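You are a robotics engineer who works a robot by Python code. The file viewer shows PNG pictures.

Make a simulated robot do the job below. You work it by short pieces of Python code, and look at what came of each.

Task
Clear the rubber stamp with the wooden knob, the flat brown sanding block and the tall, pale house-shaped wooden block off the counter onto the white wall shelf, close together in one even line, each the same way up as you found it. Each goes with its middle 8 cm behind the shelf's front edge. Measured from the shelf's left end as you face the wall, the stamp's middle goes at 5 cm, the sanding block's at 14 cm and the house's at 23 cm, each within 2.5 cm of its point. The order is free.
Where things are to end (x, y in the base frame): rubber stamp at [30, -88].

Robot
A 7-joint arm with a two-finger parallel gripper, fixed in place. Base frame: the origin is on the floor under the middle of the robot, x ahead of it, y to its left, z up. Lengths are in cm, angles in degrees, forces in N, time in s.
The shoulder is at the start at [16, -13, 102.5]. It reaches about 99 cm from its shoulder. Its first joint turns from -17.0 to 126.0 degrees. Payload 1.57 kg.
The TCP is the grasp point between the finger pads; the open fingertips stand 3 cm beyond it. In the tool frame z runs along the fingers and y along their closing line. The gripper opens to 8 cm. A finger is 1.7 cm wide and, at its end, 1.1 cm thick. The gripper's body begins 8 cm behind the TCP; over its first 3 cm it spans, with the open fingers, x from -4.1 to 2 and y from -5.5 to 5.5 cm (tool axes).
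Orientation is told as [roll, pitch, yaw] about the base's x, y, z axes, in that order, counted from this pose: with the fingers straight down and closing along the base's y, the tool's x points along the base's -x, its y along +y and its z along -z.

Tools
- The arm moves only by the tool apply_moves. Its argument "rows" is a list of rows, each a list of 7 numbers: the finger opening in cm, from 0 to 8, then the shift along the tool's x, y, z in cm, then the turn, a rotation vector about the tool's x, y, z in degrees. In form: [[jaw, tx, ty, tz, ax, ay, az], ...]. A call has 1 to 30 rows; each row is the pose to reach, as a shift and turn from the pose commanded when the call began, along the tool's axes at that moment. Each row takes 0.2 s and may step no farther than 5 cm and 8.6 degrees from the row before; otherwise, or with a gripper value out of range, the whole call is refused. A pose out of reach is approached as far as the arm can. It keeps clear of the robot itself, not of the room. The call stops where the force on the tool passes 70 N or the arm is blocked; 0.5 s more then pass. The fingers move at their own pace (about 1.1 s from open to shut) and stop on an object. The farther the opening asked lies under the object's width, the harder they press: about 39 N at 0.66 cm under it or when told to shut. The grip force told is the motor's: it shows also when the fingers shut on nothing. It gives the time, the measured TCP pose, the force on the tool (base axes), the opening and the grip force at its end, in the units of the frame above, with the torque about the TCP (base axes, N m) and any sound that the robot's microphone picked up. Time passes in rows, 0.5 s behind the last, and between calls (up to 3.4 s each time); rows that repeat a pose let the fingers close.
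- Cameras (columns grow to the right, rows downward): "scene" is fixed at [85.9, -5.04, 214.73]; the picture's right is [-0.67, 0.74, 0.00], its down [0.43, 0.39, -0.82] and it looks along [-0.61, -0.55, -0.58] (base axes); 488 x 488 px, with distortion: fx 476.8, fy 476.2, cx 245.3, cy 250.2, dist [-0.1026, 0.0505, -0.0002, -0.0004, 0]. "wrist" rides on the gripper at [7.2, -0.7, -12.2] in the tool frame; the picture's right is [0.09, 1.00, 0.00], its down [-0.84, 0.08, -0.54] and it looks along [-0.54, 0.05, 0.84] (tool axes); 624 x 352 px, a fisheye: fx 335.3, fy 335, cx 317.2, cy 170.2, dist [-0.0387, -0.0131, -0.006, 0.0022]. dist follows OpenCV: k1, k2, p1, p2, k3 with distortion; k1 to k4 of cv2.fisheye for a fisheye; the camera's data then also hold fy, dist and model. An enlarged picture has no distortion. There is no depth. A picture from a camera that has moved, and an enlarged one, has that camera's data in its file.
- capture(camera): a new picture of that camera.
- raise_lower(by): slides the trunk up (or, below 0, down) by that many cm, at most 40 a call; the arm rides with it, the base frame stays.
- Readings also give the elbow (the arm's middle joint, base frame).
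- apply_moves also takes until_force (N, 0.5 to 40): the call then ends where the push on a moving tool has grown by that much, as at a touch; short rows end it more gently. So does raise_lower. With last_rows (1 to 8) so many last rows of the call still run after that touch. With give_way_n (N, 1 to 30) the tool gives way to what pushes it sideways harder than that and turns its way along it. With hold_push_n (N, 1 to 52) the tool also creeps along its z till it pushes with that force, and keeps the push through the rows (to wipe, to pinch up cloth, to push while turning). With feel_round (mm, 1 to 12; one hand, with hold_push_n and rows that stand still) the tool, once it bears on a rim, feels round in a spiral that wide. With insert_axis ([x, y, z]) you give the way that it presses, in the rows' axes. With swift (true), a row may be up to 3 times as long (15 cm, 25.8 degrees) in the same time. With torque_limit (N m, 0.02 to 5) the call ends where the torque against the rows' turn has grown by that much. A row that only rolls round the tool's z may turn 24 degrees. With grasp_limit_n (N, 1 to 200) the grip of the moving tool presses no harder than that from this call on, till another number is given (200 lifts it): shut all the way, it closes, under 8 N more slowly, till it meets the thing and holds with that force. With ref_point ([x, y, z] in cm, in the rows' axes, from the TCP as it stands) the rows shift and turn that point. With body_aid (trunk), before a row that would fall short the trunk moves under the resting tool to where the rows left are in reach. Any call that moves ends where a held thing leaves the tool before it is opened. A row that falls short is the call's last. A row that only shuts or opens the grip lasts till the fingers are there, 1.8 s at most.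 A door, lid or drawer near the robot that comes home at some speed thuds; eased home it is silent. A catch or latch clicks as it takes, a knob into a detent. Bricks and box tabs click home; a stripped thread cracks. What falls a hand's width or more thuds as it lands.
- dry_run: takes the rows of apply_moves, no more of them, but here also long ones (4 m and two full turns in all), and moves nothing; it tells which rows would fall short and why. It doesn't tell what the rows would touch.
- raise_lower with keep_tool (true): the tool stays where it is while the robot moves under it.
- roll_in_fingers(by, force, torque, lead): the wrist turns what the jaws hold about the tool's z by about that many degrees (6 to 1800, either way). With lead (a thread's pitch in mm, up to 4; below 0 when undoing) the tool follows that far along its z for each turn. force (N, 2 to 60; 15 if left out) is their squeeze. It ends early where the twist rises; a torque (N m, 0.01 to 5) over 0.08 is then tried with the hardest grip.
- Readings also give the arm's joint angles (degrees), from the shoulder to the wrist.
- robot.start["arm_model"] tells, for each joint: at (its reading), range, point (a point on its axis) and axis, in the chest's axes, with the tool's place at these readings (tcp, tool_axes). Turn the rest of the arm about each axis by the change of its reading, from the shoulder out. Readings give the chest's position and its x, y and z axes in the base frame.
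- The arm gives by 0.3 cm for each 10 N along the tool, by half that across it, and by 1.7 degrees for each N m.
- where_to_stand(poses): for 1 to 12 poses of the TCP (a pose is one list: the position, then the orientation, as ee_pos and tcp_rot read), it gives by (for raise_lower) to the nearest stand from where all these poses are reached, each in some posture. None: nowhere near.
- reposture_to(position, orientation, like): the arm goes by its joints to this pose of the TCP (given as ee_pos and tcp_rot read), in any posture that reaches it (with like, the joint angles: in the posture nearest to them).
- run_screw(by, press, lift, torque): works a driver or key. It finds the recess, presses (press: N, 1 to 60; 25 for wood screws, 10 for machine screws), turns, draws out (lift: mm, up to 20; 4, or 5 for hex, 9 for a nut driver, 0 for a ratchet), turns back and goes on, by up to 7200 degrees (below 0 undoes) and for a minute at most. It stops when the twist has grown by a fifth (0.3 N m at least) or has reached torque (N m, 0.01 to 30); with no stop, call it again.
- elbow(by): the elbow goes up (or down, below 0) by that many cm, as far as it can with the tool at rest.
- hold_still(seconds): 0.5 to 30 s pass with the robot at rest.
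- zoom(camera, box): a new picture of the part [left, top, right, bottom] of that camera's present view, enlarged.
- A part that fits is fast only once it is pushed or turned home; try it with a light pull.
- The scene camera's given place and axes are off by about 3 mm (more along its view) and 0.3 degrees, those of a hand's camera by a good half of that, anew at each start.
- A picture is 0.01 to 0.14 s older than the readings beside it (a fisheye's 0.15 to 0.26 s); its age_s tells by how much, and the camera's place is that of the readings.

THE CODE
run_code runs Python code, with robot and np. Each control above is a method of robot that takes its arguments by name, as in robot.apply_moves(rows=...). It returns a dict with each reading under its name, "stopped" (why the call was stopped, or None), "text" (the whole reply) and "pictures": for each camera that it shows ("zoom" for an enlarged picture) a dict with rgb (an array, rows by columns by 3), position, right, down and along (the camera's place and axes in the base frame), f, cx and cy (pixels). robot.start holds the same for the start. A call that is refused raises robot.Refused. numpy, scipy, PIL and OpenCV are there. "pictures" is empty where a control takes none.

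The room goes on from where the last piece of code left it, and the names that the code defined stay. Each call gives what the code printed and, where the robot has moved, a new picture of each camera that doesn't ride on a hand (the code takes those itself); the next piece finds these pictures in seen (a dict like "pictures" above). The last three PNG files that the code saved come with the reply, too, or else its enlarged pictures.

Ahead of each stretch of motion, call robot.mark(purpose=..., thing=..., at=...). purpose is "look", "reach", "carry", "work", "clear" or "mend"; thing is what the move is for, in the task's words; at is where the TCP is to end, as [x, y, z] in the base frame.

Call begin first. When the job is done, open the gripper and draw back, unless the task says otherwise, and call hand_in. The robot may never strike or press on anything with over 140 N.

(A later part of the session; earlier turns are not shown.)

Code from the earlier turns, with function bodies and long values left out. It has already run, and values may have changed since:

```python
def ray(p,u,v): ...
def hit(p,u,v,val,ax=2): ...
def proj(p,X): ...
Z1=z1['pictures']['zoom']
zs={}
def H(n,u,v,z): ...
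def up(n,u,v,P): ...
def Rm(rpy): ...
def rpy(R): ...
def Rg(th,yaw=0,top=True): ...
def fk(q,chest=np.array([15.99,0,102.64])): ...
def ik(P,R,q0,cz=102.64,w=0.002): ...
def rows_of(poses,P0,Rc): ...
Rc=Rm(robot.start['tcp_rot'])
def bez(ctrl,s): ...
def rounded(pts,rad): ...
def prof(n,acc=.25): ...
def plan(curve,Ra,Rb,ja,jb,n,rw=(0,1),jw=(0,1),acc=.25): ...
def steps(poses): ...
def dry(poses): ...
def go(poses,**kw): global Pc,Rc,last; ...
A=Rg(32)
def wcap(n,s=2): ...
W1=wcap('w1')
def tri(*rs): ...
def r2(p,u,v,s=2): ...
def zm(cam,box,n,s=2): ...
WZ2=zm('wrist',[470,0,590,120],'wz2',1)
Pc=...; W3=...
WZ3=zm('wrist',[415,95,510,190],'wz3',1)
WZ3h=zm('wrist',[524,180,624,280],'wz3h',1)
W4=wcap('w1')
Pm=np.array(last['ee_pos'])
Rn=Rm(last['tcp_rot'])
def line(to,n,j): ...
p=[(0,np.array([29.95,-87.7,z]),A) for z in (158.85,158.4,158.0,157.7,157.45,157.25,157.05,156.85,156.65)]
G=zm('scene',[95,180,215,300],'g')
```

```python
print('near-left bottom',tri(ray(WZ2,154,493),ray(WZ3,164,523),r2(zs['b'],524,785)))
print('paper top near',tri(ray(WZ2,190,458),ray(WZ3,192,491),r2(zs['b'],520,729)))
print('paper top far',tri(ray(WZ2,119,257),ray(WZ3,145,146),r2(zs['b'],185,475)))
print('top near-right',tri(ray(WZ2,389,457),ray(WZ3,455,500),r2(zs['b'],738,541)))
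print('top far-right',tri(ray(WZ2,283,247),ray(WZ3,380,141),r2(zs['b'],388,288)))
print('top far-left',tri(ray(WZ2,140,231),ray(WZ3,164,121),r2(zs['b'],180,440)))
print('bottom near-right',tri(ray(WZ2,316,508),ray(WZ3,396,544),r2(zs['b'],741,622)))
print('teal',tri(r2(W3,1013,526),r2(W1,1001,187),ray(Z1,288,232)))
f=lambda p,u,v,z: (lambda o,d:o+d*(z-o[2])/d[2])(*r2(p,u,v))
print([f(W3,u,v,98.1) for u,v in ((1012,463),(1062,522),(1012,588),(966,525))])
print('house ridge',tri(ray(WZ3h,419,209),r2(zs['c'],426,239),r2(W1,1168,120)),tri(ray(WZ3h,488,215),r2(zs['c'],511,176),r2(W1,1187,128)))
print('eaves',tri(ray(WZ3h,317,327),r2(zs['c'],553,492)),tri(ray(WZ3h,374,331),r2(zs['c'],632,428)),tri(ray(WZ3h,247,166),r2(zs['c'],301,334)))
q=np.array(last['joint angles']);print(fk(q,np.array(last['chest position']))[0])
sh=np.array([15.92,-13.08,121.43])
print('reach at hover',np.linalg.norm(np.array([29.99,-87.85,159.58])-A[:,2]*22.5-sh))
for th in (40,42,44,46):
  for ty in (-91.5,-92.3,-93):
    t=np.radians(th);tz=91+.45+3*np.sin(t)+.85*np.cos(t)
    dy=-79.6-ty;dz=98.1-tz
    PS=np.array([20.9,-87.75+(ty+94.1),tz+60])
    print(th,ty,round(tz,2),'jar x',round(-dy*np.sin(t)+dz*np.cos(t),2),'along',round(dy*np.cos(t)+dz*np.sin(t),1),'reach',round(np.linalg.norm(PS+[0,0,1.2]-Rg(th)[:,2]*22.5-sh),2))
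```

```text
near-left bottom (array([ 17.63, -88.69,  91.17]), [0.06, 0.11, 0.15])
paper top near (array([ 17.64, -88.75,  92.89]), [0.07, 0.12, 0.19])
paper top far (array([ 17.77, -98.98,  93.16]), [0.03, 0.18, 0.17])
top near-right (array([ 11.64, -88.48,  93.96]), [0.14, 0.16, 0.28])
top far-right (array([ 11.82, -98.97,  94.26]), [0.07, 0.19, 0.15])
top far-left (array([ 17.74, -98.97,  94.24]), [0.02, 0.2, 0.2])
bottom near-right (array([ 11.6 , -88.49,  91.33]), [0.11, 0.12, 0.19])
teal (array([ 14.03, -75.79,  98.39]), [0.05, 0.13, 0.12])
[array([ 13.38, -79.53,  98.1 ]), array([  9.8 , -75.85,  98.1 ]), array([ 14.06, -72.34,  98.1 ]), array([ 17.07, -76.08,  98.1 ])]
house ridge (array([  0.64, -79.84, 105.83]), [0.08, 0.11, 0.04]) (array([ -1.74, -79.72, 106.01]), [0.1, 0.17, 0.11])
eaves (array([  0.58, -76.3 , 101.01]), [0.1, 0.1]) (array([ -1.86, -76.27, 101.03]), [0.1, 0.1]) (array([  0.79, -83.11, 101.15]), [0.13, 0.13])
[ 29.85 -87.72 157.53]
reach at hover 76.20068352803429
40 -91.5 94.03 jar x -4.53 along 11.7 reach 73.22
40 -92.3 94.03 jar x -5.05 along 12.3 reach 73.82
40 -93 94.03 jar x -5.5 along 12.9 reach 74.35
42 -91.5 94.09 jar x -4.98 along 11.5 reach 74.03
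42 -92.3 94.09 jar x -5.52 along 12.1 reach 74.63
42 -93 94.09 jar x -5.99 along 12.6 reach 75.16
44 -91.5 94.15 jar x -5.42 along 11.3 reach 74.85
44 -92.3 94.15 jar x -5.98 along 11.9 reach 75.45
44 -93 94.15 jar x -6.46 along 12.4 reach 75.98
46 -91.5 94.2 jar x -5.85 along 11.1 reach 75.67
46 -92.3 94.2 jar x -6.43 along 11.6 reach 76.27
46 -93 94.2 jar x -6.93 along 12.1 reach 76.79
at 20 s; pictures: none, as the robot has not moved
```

```python
Rc=A;Pc=np.array([29.95,-87.7,157.4])
B=Rg(43);GB_=np.array([14.7,-92.2,93.95]);PRE=GB_+np.array([0,5.5,7.0])
cv=rounded([Pc,[29.95,-70,160],[17,-71,128],[14.7,-79,113],PRE],[9,14,8])
pB=plan(cv,A,B,6,8,26,rw=(.25,.85),jw=(.3,.45))
print(steps(pB),dry(pB));print(np.array([q[1] for q in pB]))
SB=np.array([20.9,-85.9,154.0])
seq=pB[1::2]+[(8,GB_,B)]+[(8,np.array(P,float),B) for P in ([14.7,-90,99],[15,-80,112],[17,-70,130],[19,-67,145],[20.9,-67,156],[20.9,-76,157],SB+[0,0,1.4],SB)]
print(dry(seq))
```

```text
(np.float64(3.725360820230323), np.float64(0.8608722528080468)) every row is in reach
[[ 29.95 -87.26 157.47]
 [ 29.95 -85.95 157.66]
 [ 29.95 -83.85 157.96]
 [ 29.95 -81.1  158.37]
 [ 29.94 -77.83 158.81]
 [ 29.62 -74.26 158.57]
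 [ 28.64 -71.37 156.58]
 [ 27.25 -70.31 153.32]
 [ 25.85 -70.32 149.87]
 [ 24.45 -70.42 146.42]
 [ 23.06 -70.53 142.97]
 [ 21.67 -70.65 139.51]
 [ 20.33 -70.9  136.05]
 [ 19.08 -71.32 132.56]
 [ 17.94 -71.96 129.08]
 [ 16.94 -72.89 125.61]
 [ 16.15 -74.17 122.21]
 [ 15.61 -75.85 118.92]
 [ 15.21 -77.64 115.68]
 [ 14.92 -79.49 112.47]
 [ 14.76 -81.36 109.37]
 [ 14.7  -83.11 106.57]
 [ 14.7  -84.61 104.22]
 [ 14.7  -85.75 102.44]
 [ 14.7  -86.46 101.33]
 [ 14.7  -86.7  100.95]]
every row is in reach
at 20 s; pictures: scene
```

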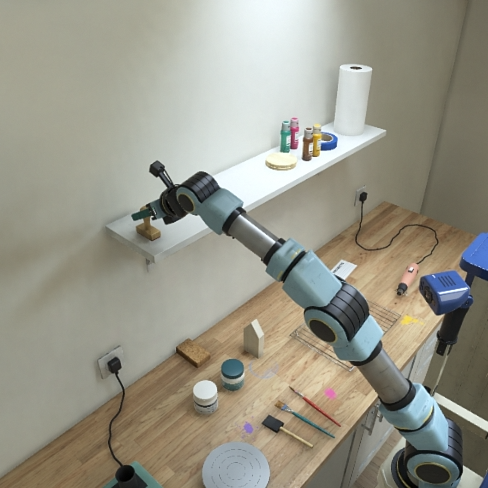

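```python
E=np.array([29.6,-74,159.])
robot.mark(purpose='clear',thing='rubber stamp',at=list(map(float,E)))
go([(6,Pc,Rc)]+plan(np.array([Pc,E]),A,A,6,6,6,acc=.35))
robot.mark(purpose='reach',thing='sanding block',at=list(map(float,GB_)))
cv=rounded([Pc,[26,-70.5,150],[17,-72,128],[14.7,-79,113],PRE],[8,14,8])
pB=plan(cv,A,B,6,8,21,rw=(.05,.85),jw=(.1,.3));t=dry(pB);print(steps(pB),t)
if t.startswith('every'):
    go(pB)
    W6=wcap('w1');G=zm('scene',[160,290,290,420],'g')
```

```text
clock: 23.2
ee_pos: [29.72, -74.19, 158.9]
tcp_rot: [0.1, 58.0, 90.0]
wrist_force: [-0.3, 0.7, 0.4]
ft_torque: [0.01, 0.02, 0.02]
width: 6.02
gripper_force: 0.1
joint angles: [48.6, 9.3, -28.5, 71.5, -12.8, 44.4, -159.9]
elbow: [21.25, -21.7, 161.01]
joints allow a turn about the tool's z of: [360.0, -10.0]
trunk travel left (down, up): [-79.1, -0.1]
chest position: [15.96, -0.04, 121.38]
chest axes: [[1.0, 0.0, -0.0003], [0.0, 1.0, 0.0003], [0.0003, -0.0003, 1.0]]
(np.float64(3.751467707710676), np.float64(0.7990421202512483)) every row is in reach
clock: 27.9
ee_pos: [14.8, -86.73, 100.85]
tcp_rot: [-0.1, 47.0, 89.9]
wrist_force: [0.9, -0.5, -0.3]
ft_torque: [0.04, 0.01, -0.01]
width: 7.93
gripper_force: 0.0
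joint angles: [82.3, 52.3, -13.0, 94.3, -28.8, -15.2, -144.7]
elbow: [19.71, -46.85, 143.01]
joints allow a turn about the tool's z of: [360.0, -120.0]
trunk travel left (down, up): [-79.1, -0.1]
chest position: [15.95, -0.09, 121.37]
chest axes: [[1.0, 0.0, -0.0002], [0.0, 1.0, 0.0006], [0.0002, -0.0006, 1.0]]
at 28 s; pictures: scene, w1.png, g.png
```

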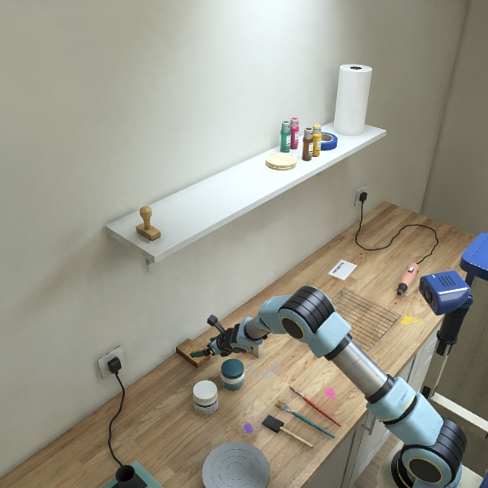

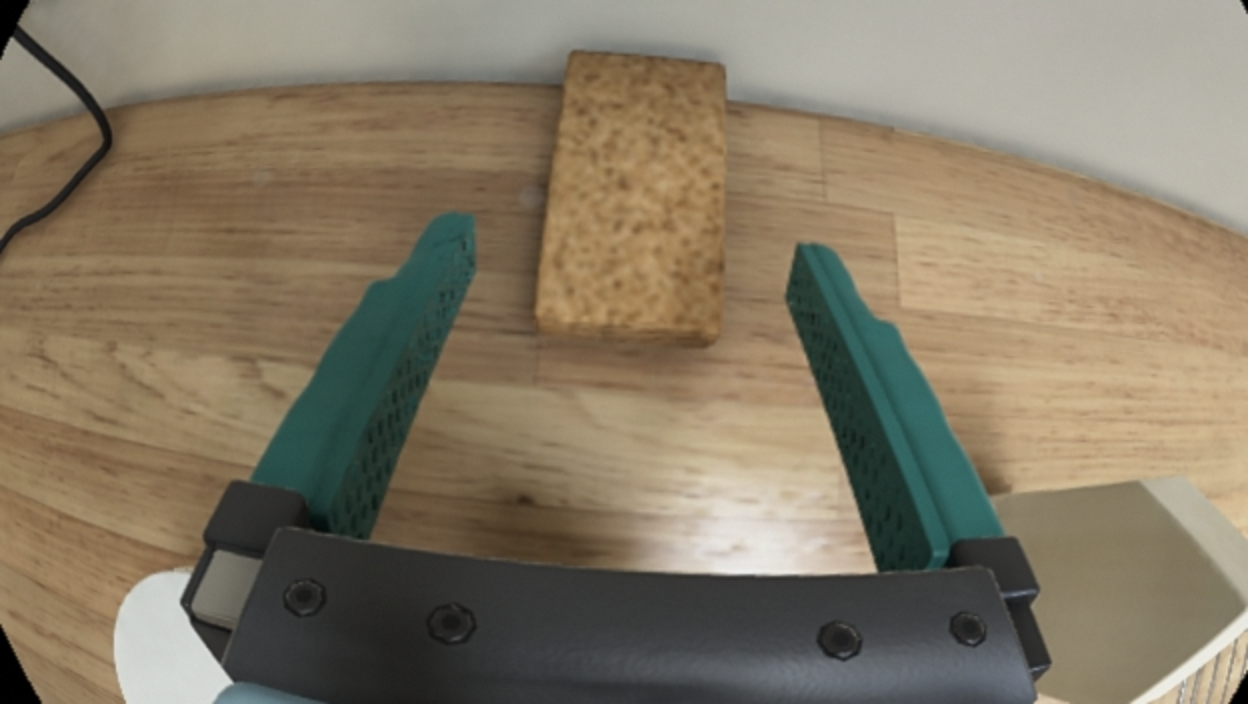

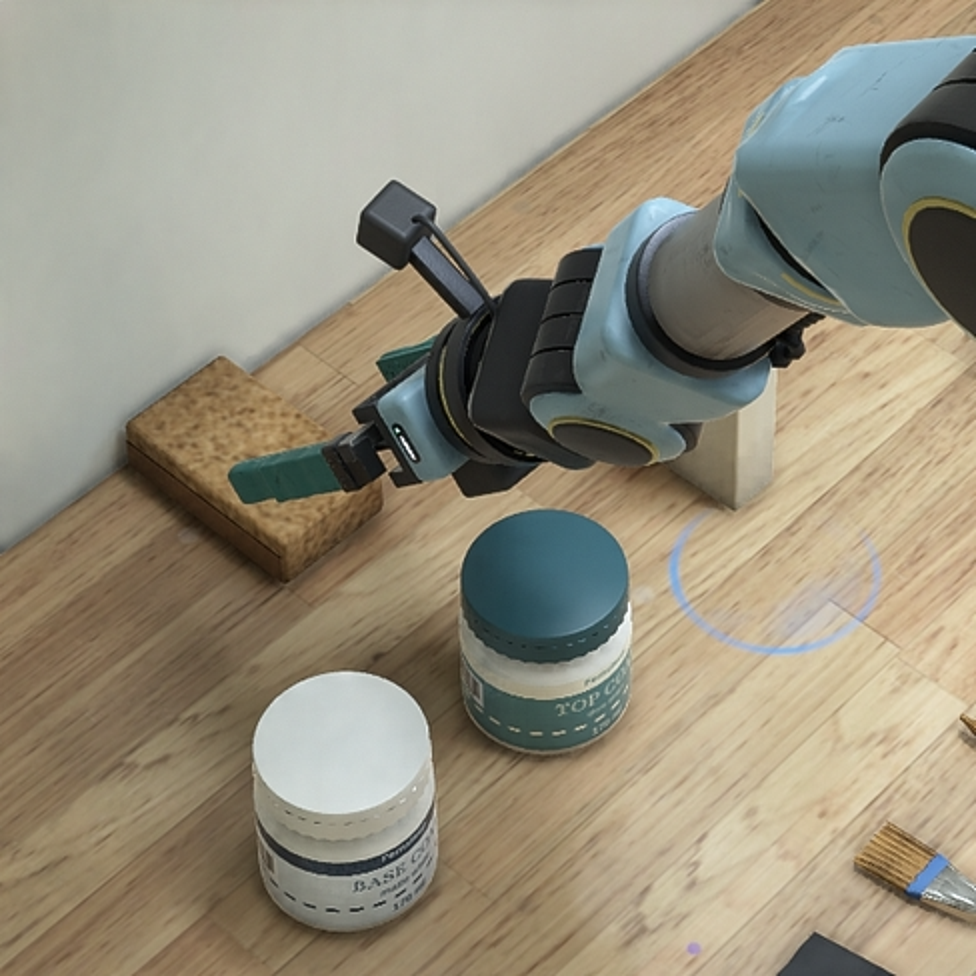

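```python
c=np.array([f(W6,u,v,93.9) for u,v in ((569,50),(726,64),(722,337),(535,322))]);print(c,c.mean(0))
off=np.array(last['ee_pos'])-Pc;print(off)
tx=c[:,0].mean()
assert abs(tx-14.7)<.5
GB_=np.array([tx-0.08,-92.2,94.15])
p=plan(np.array([Pc,GB_]),B,B,8,8,8,acc=.4)
go(p)
W7=wcap('w1');G=zm('scene',[165,310,265,410],'g')
```

```text
[[ 17.63 -99.35  93.9 ]
 [ 11.55 -99.37  93.9 ]
 [ 11.6  -88.39  93.9 ]
 [ 17.59 -88.41  93.9 ]] [ 14.59 -93.88  93.9 ]
[ 0.1  -0.03 -0.1 ]
clock: 29.8
ee_pos: [14.65, -92.58, 96.23]
tcp_rot: [-4.4, 49.4, 86.8]
wrist_force: [-0.2, 1.6, 35.5]
ft_torque: [-0.58, -1.53, 0.02]
width: 7.95
gripper_force: 0.6
joint angles: [87.6, 63.0, -7.0, 79.4, -29.2, -13.7, -145.2]
elbow: [17.48, -50.82, 136.39]
joints allow a turn about the tool's z of: [360.0, -120.0]
trunk travel left (down, up): [-79.1, -0.1]
chest position: [15.94, 0.11, 121.63]
chest axes: [[1.0, 0.0, 0.0001], [0.0, 1.0, -0.0008], [-0.0001, 0.0008, 1.0]]
at 30 s; pictures: scene, w1.png, g.png
```

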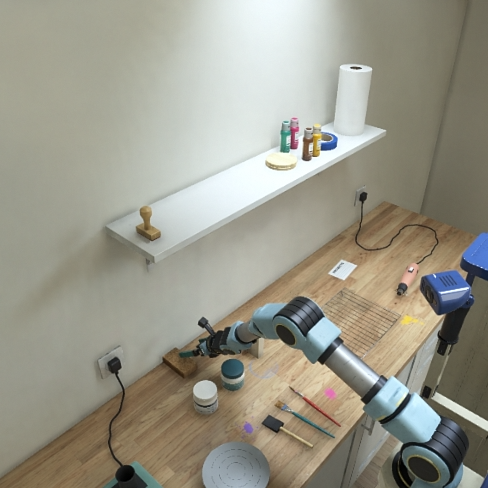

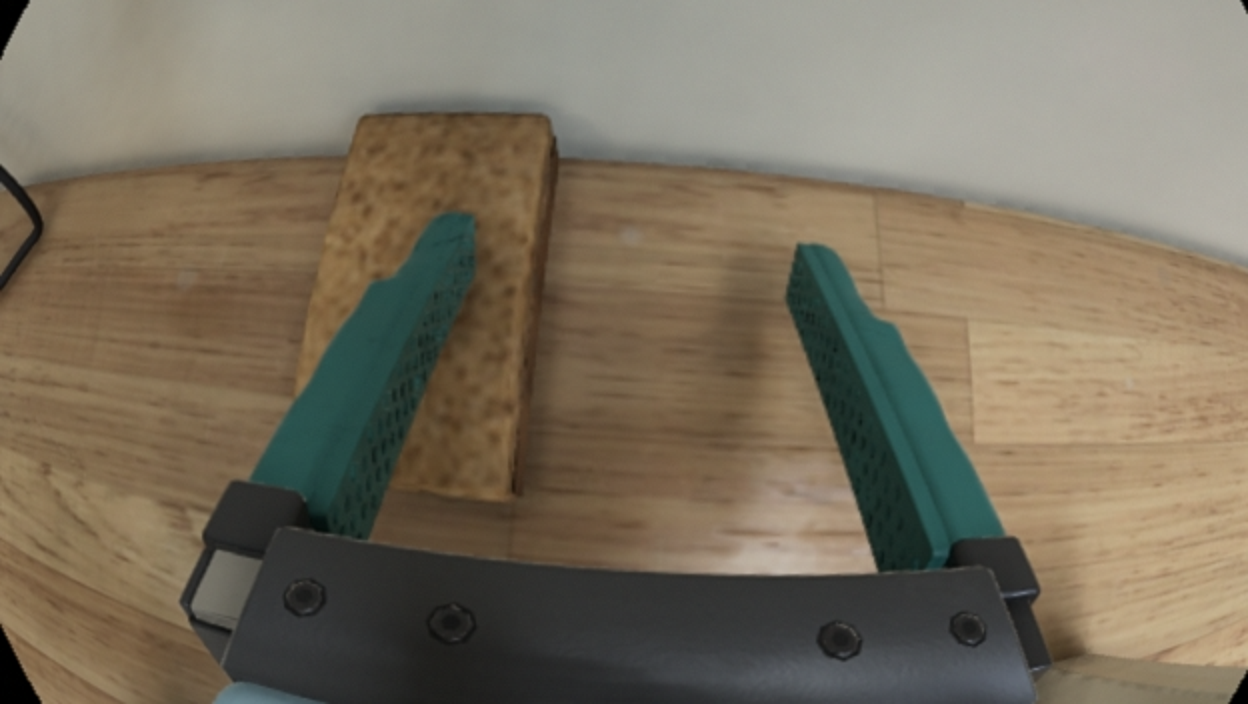

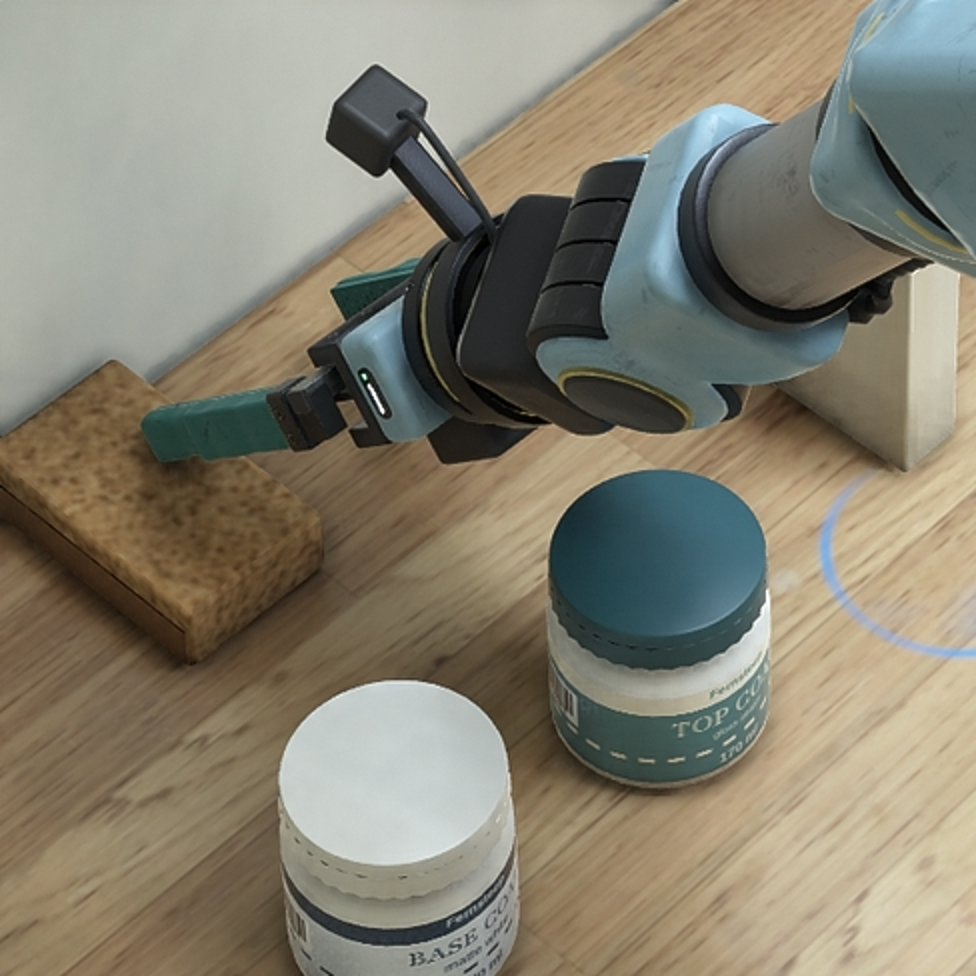

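```python
c=np.array([f(W7,u,v,93.9) for u,v in ((360,114),(551,114),(510,499))]);print(c)
nx=(c[0,0]+c[1,0])/2
Pc=GB_.copy();Rc=B
PRE2=np.array([nx,-89.3,99.3])
robot.mark(purpose='mend',thing='sanding block',at=list(map(float,PRE2)))
cv=rounded([Pc,Pc+[0,1.2,5.2],PRE2],[2.2])
p=plan(cv,B,B,8,8,9,acc=.3);print(dry(p))
go(p)
W8=wcap('w1');G=zm('scene',[145,310,265,430],'g')
```

```text
[[ 23.56 -99.46  93.9 ]
 [ 17.53 -99.42  93.9 ]
 [ 17.38 -88.72  93.9 ]]
every row is in reach
clock: 32.0
ee_pos: [20.31, -89.43, 99.4]
tcp_rot: [-0.1, 47.1, 89.9]
wrist_force: [-0.1, -0.2, -0.2]
ft_torque: [-0.01, -0.01, -0.01]
width: 7.93
gripper_force: 0.1
joint angles: [75.7, 57.0, -15.4, 87.4, -24.3, -11.4, -142.8]
elbow: [23.81, -47.97, 140.48]
joints allow a turn about the tool's z of: [360.0, -130.0]
trunk travel left (down, up): [-79.1, -0.1]
chest position: [16.05, -0.15, 121.58]
chest axes: [[1.0, 0.0, -0.0003], [0.0, 1.0, 0.0007], [0.0003, -0.0007, 1.0]]
at 32 s; pictures: scene, w1.png, g.png
```

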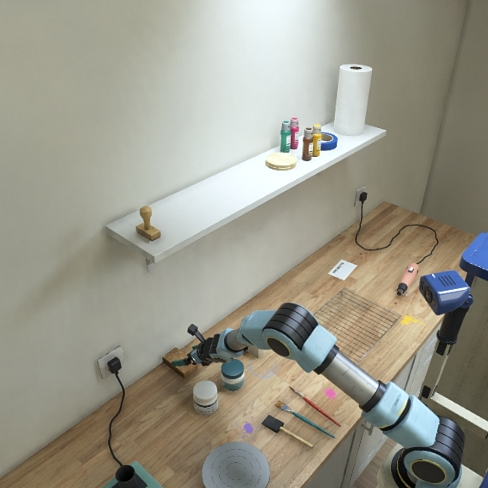

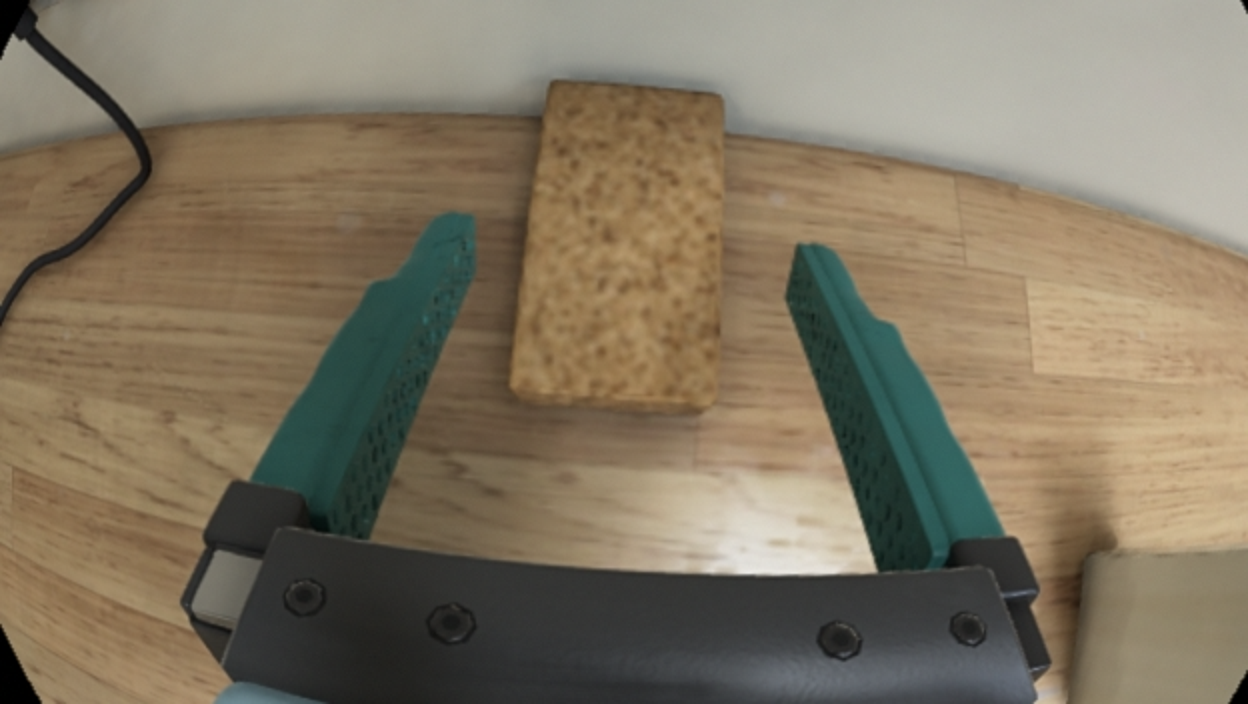

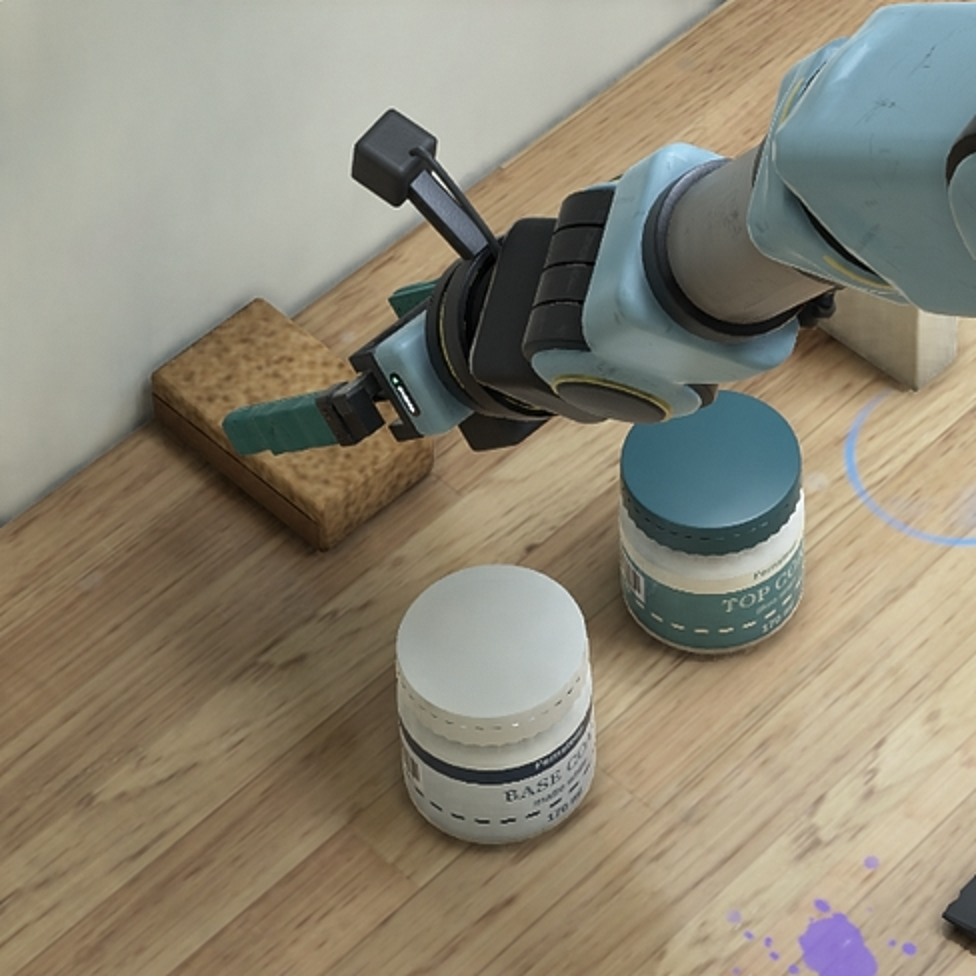

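```python
c=np.array([f(W8,u,v,93.9) for u,v in ((549,79),(724,95),(718,403),(509,391))]);print(c,c.mean(0))
BC=c.mean(0)
GB_=np.array([BC[0],-92.1,94.0])
robot.mark(purpose='reach',thing='sanding block',at=list(map(float,GB_)))
p=plan(np.array([Pc,GB_]),B,B,8,8,7,acc=.3)
go(p,until_force=5)
W9=wcap('w1');G=zm('scene',[145,310,265,430],'g')
```

```text
[[ 23.72 -99.39  93.9 ]
 [ 17.6  -99.35  93.9 ]
 [ 17.62 -88.58  93.9 ]
 [ 23.71 -88.48  93.9 ]] [ 20.66 -93.95  93.9 ]
clock: 34.9
ee_pos: [20.65, -92.15, 94.09]
tcp_rot: [-0.1, 47.1, 89.9]
wrist_force: [0.3, -0.3, 0.5]
ft_torque: [-0.04, 0.01, 0.05]
width: 7.93
gripper_force: 0.0
joint angles: [76.7, 65.5, -15.1, 78.1, -24.5, -10.7, -141.0]
elbow: [23.85, -50.52, 134.95]
joints allow a turn about the tool's z of: [360.0, -130.0]
trunk travel left (down, up): [-79.1, -0.1]
chest position: [16.05, -0.16, 121.58]
chest axes: [[1.0, 0.0, -0.0002], [0.0, 1.0, 0.0007], [0.0002, -0.0007, 1.0]]
at 35 s; pictures: scene, w1.png, g.png
```

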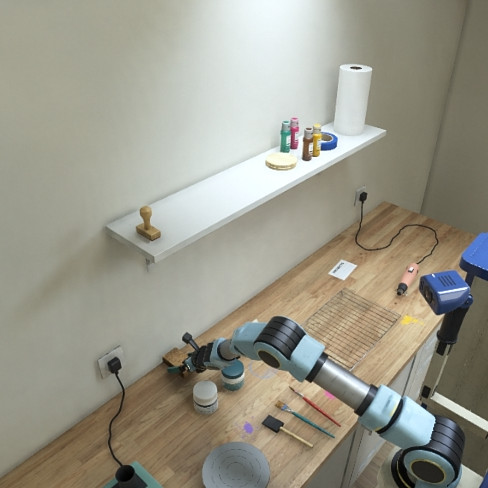

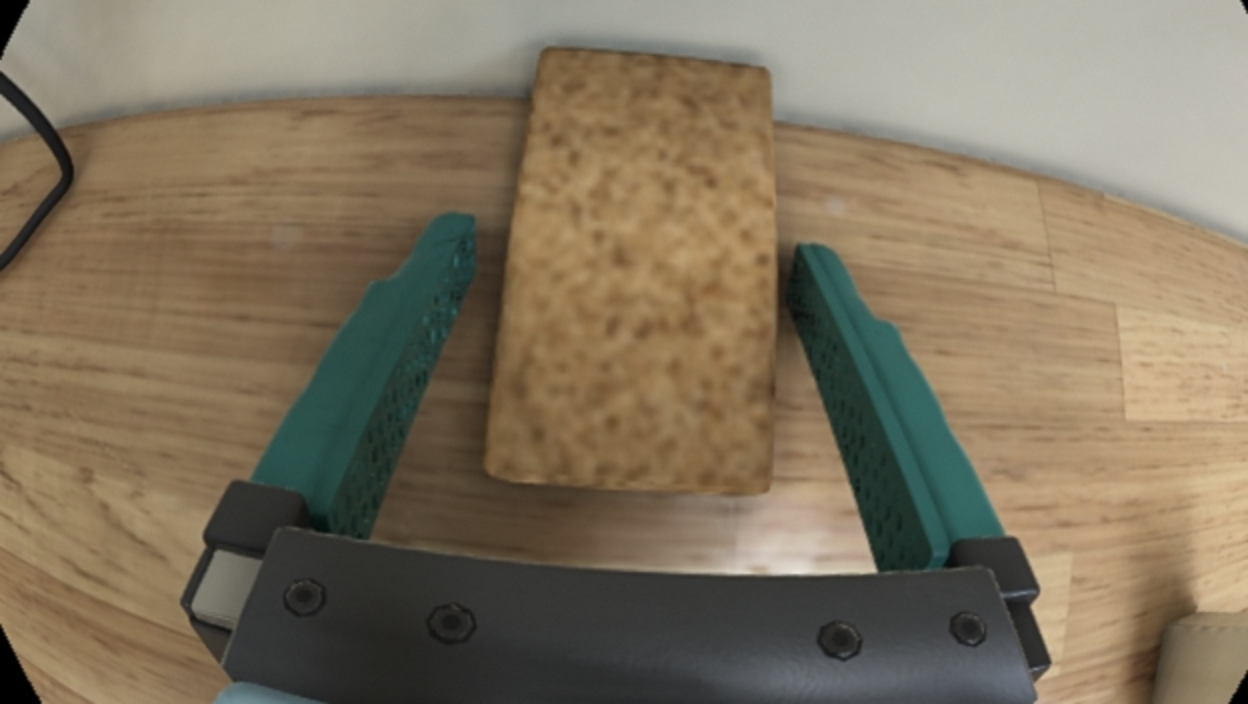

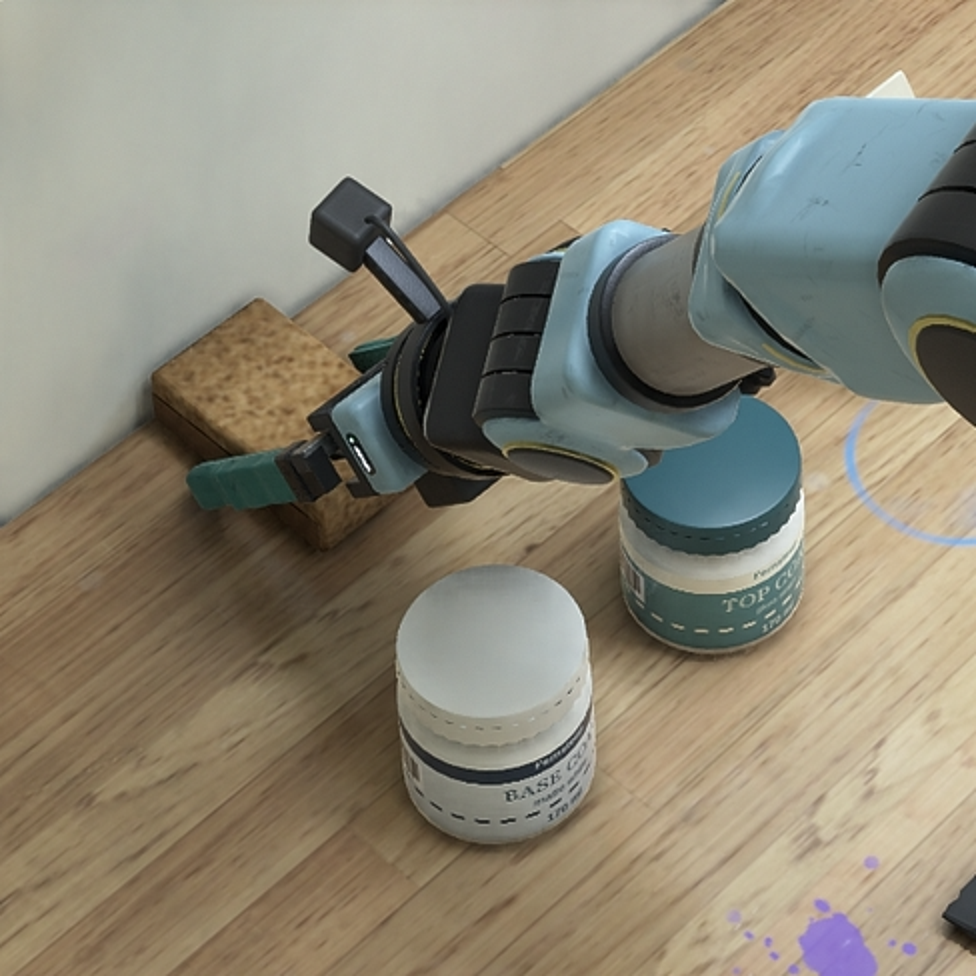

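```python
r=go([(0,Pc,Rc)],grasp_limit_n=30)
W10=wcap('w1')
SB=np.array([20.9,-85.9,154.0])
cv=rounded([Pc,Pc+[0,3.5,8],[20.8,-68,134],[20.9,-67.5,159.5],SB+[0,0,1.5]],[4,14,8])
p=plan(cv,B,B,0,0,30,acc=.22)
print(steps(p),dry(p));print(np.array([q[1] for q in p]))
```

```text
clock: 36.2
ee_pos: [20.68, -92.2, 94.07]
tcp_rot: [-0.1, 47.0, 89.9]
wrist_force: [1.2, 1.0, 0.4]
mean force: [0.07, -0.22, 0.31]
ft_torque: [0.0, 0.03, 0.01]
width: 6.12
gripper_force: 26.4
joint angles: [76.6, 65.6, -15.1, 78.1, -24.6, -10.6, -140.9]
elbow: [23.93, -50.51, 135.18]
joints allow a turn about the tool's z of: [360.0, -130.0]
trunk travel left (down, up): [-79.1, -0.1]
chest position: [16.05, -0.16, 121.58]
chest axes: [[1.0, 0.0, -0.0003], [0.0, 1.0, 0.0007], [0.0003, -0.0007, 1.0]]
(np.float64(3.432237814141489), np.float64(0.0)) every row is in reach
[[ 20.66 -91.94  94.37]
 [ 20.66 -91.46  95.47]
 [ 20.66 -90.68  97.23]
 [ 20.66 -89.65  99.55]
 [ 20.67 -88.29 102.24]
 [ 20.67 -86.61 105.1 ]
 [ 20.69 -84.75 107.98]
 [ 20.7  -82.89 110.87]
 [ 20.71 -81.03 113.75]
 [ 20.72 -79.18 116.64]
 [ 20.74 -77.32 119.53]
 [ 20.75 -75.46 122.41]
 [ 20.76 -73.7  125.36]
 [ 20.78 -72.14 128.41]
 [ 20.79 -70.78 131.57]
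 [ 20.8  -69.66 134.81]
 [ 20.82 -68.78 138.13]
 [ 20.83 -68.17 141.5 ]
 [ 20.84 -67.83 144.92]
 [ 20.86 -67.72 148.35]
 [ 20.87 -67.66 151.78]
 [ 20.88 -68.17 155.15]
 [ 20.9  -70.4  157.63]
 [ 20.9  -73.77 158.05]
 [ 20.9  -77.02 157.43]
 [ 20.9  -79.97 156.79]
 [ 20.9  -82.45 156.25]
 [ 20.9  -84.33 155.84]
 [ 20.9  -85.5  155.59]
 [ 20.9  -85.9  155.5 ]]
at 36 s; pictures: scene, w1.png
```

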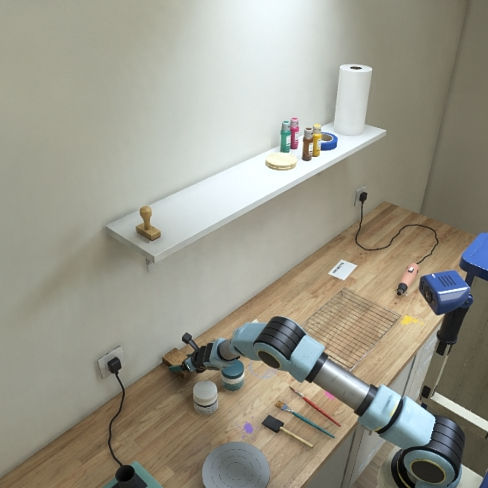

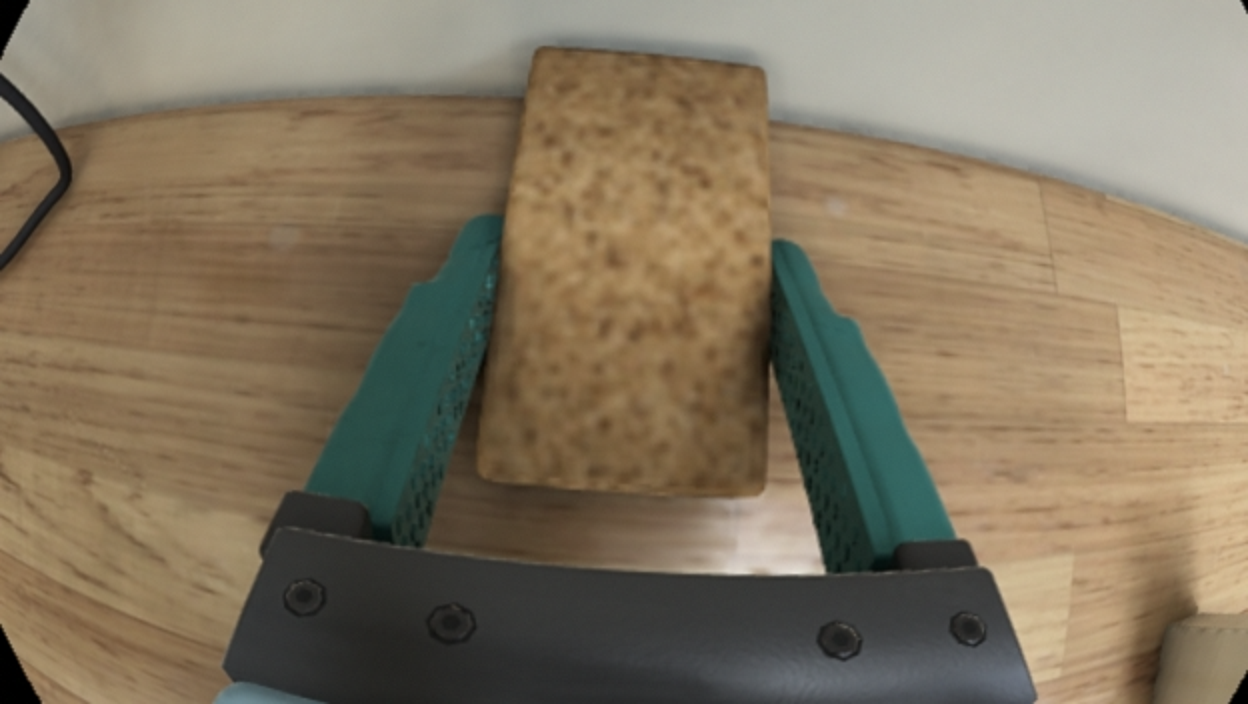

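```python
robot.mark(purpose='carry',thing='sanding block',at=list(map(float,SB)))
go(p)
W11=wcap('w1');G=zm('scene',[100,160,230,290],'g')
```

```text
clock: 42.7
ee_pos: [20.81, -85.92, 155.43]
tcp_rot: [-0.1, 46.8, 89.9]
wrist_force: [0.0, 0.3, -0.5]
ft_torque: [0.01, 0.0, 0.01]
width: 6.12
gripper_force: 26.7
joint angles: [89.1, 34.0, 11.3, 32.3, -12.8, 67.5, -172.6]
elbow: [17.07, -38.87, 152.68]
joints allow a turn about the tool's z of: [360.0, 0.0]
trunk travel left (down, up): [-79.1, -0.1]
chest position: [16.02, -0.19, 121.47]
chest axes: [[1.0, 0.0, -0.0002], [0.0, 1.0, 0.0005], [0.0002, -0.0005, 1.0]]
at 43 s; pictures: scene, w1.png, g.png
```

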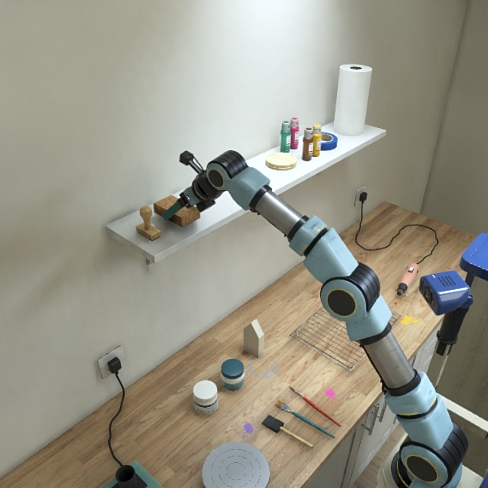

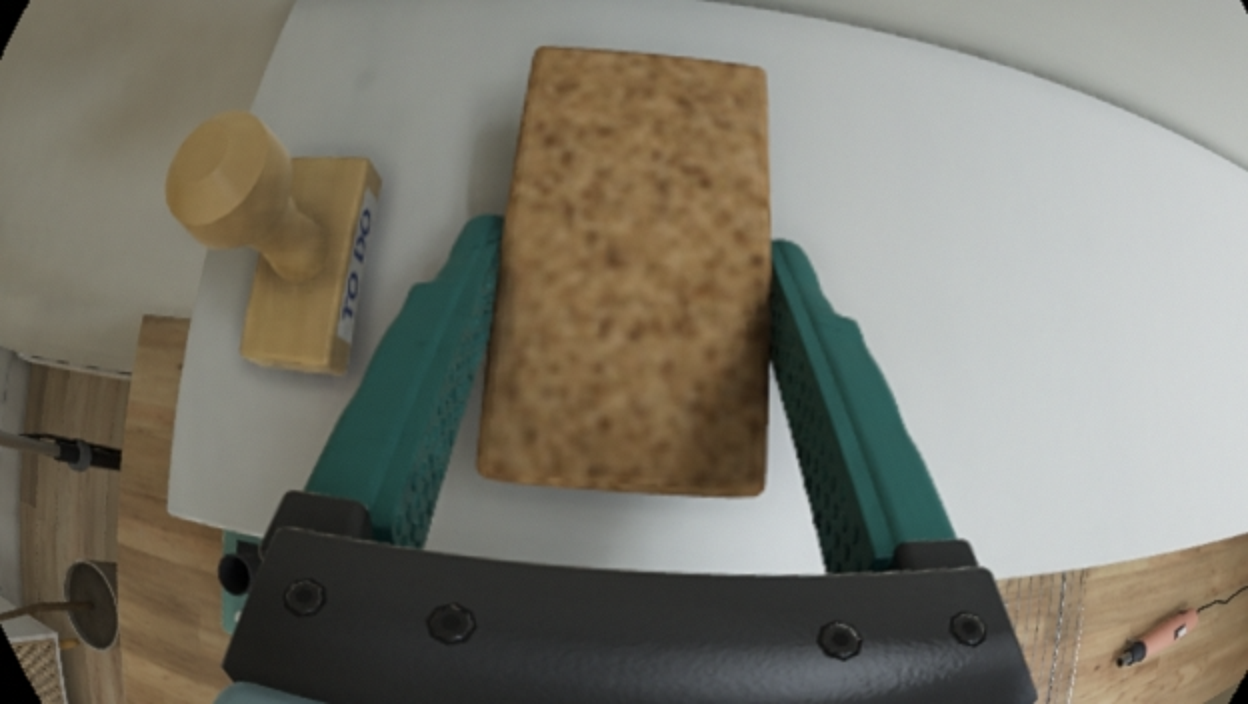

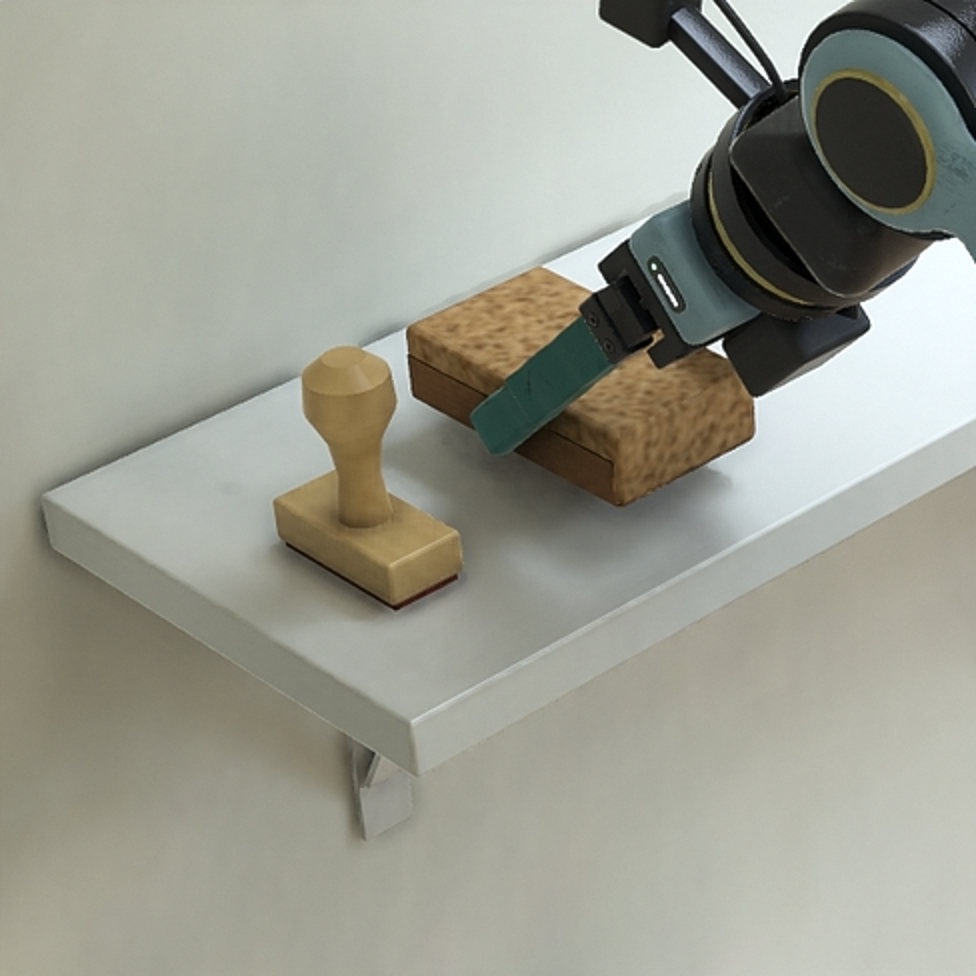

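```python
print('corner',f(W11,168,513,151),'stamp',(f(W11,241,355,152.7)+f(W11,368,157,152.7))/2)
print('block',np.mean([f(W11,u,v,155.25) for u,v in ((535,45),(766,68),(764,497),(476,477))],0))
p=[(0,np.array([21.0,-85.95,z]),B) for z in (155.1,154.75,154.5,154.3,154.1,153.9,153.7,153.5,153.3)]
go(p,until_force=3)
W12=wcap('w1');G=zm('scene',[100,160,230,290],'g')
HC=zm('scene',[225,308,285,368],'hc')
```

```text
corner [ 34.82 -79.91 151.  ] stamp [ 30.09 -88.   152.7 ]
block [ 20.81 -87.82 155.25]
clock: 44.9
ee_pos: [21.04, -86.0, 154.04]
tcp_rot: [-0.2, 46.9, 89.9]
wrist_force: [-0.6, -0.3, 0.5]
ft_torque: [-0.03, 0.0, -0.03]
width: 6.12
gripper_force: 26.7
joint angles: [89.6, 31.7, 11.3, 39.0, -12.7, 63.0, -171.6]
elbow: [17.11, -37.31, 153.89]
joints allow a turn about the tool's z of: [360.0, 0.0]
trunk travel left (down, up): [-79.1, -0.1]
chest position: [16.02, -0.18, 121.46]
chest axes: [[1.0, 0.0, -0.0002], [0.0, 1.0, 0.0005], [0.0002, -0.0005, 1.0]]
stopped in row 8: the force on the tool changed by as much as was asked; the commanded pose now lies on the row's line, as far along as the tool got
at 45 s; pictures: scene, w1.png, g.png, hc.png
```

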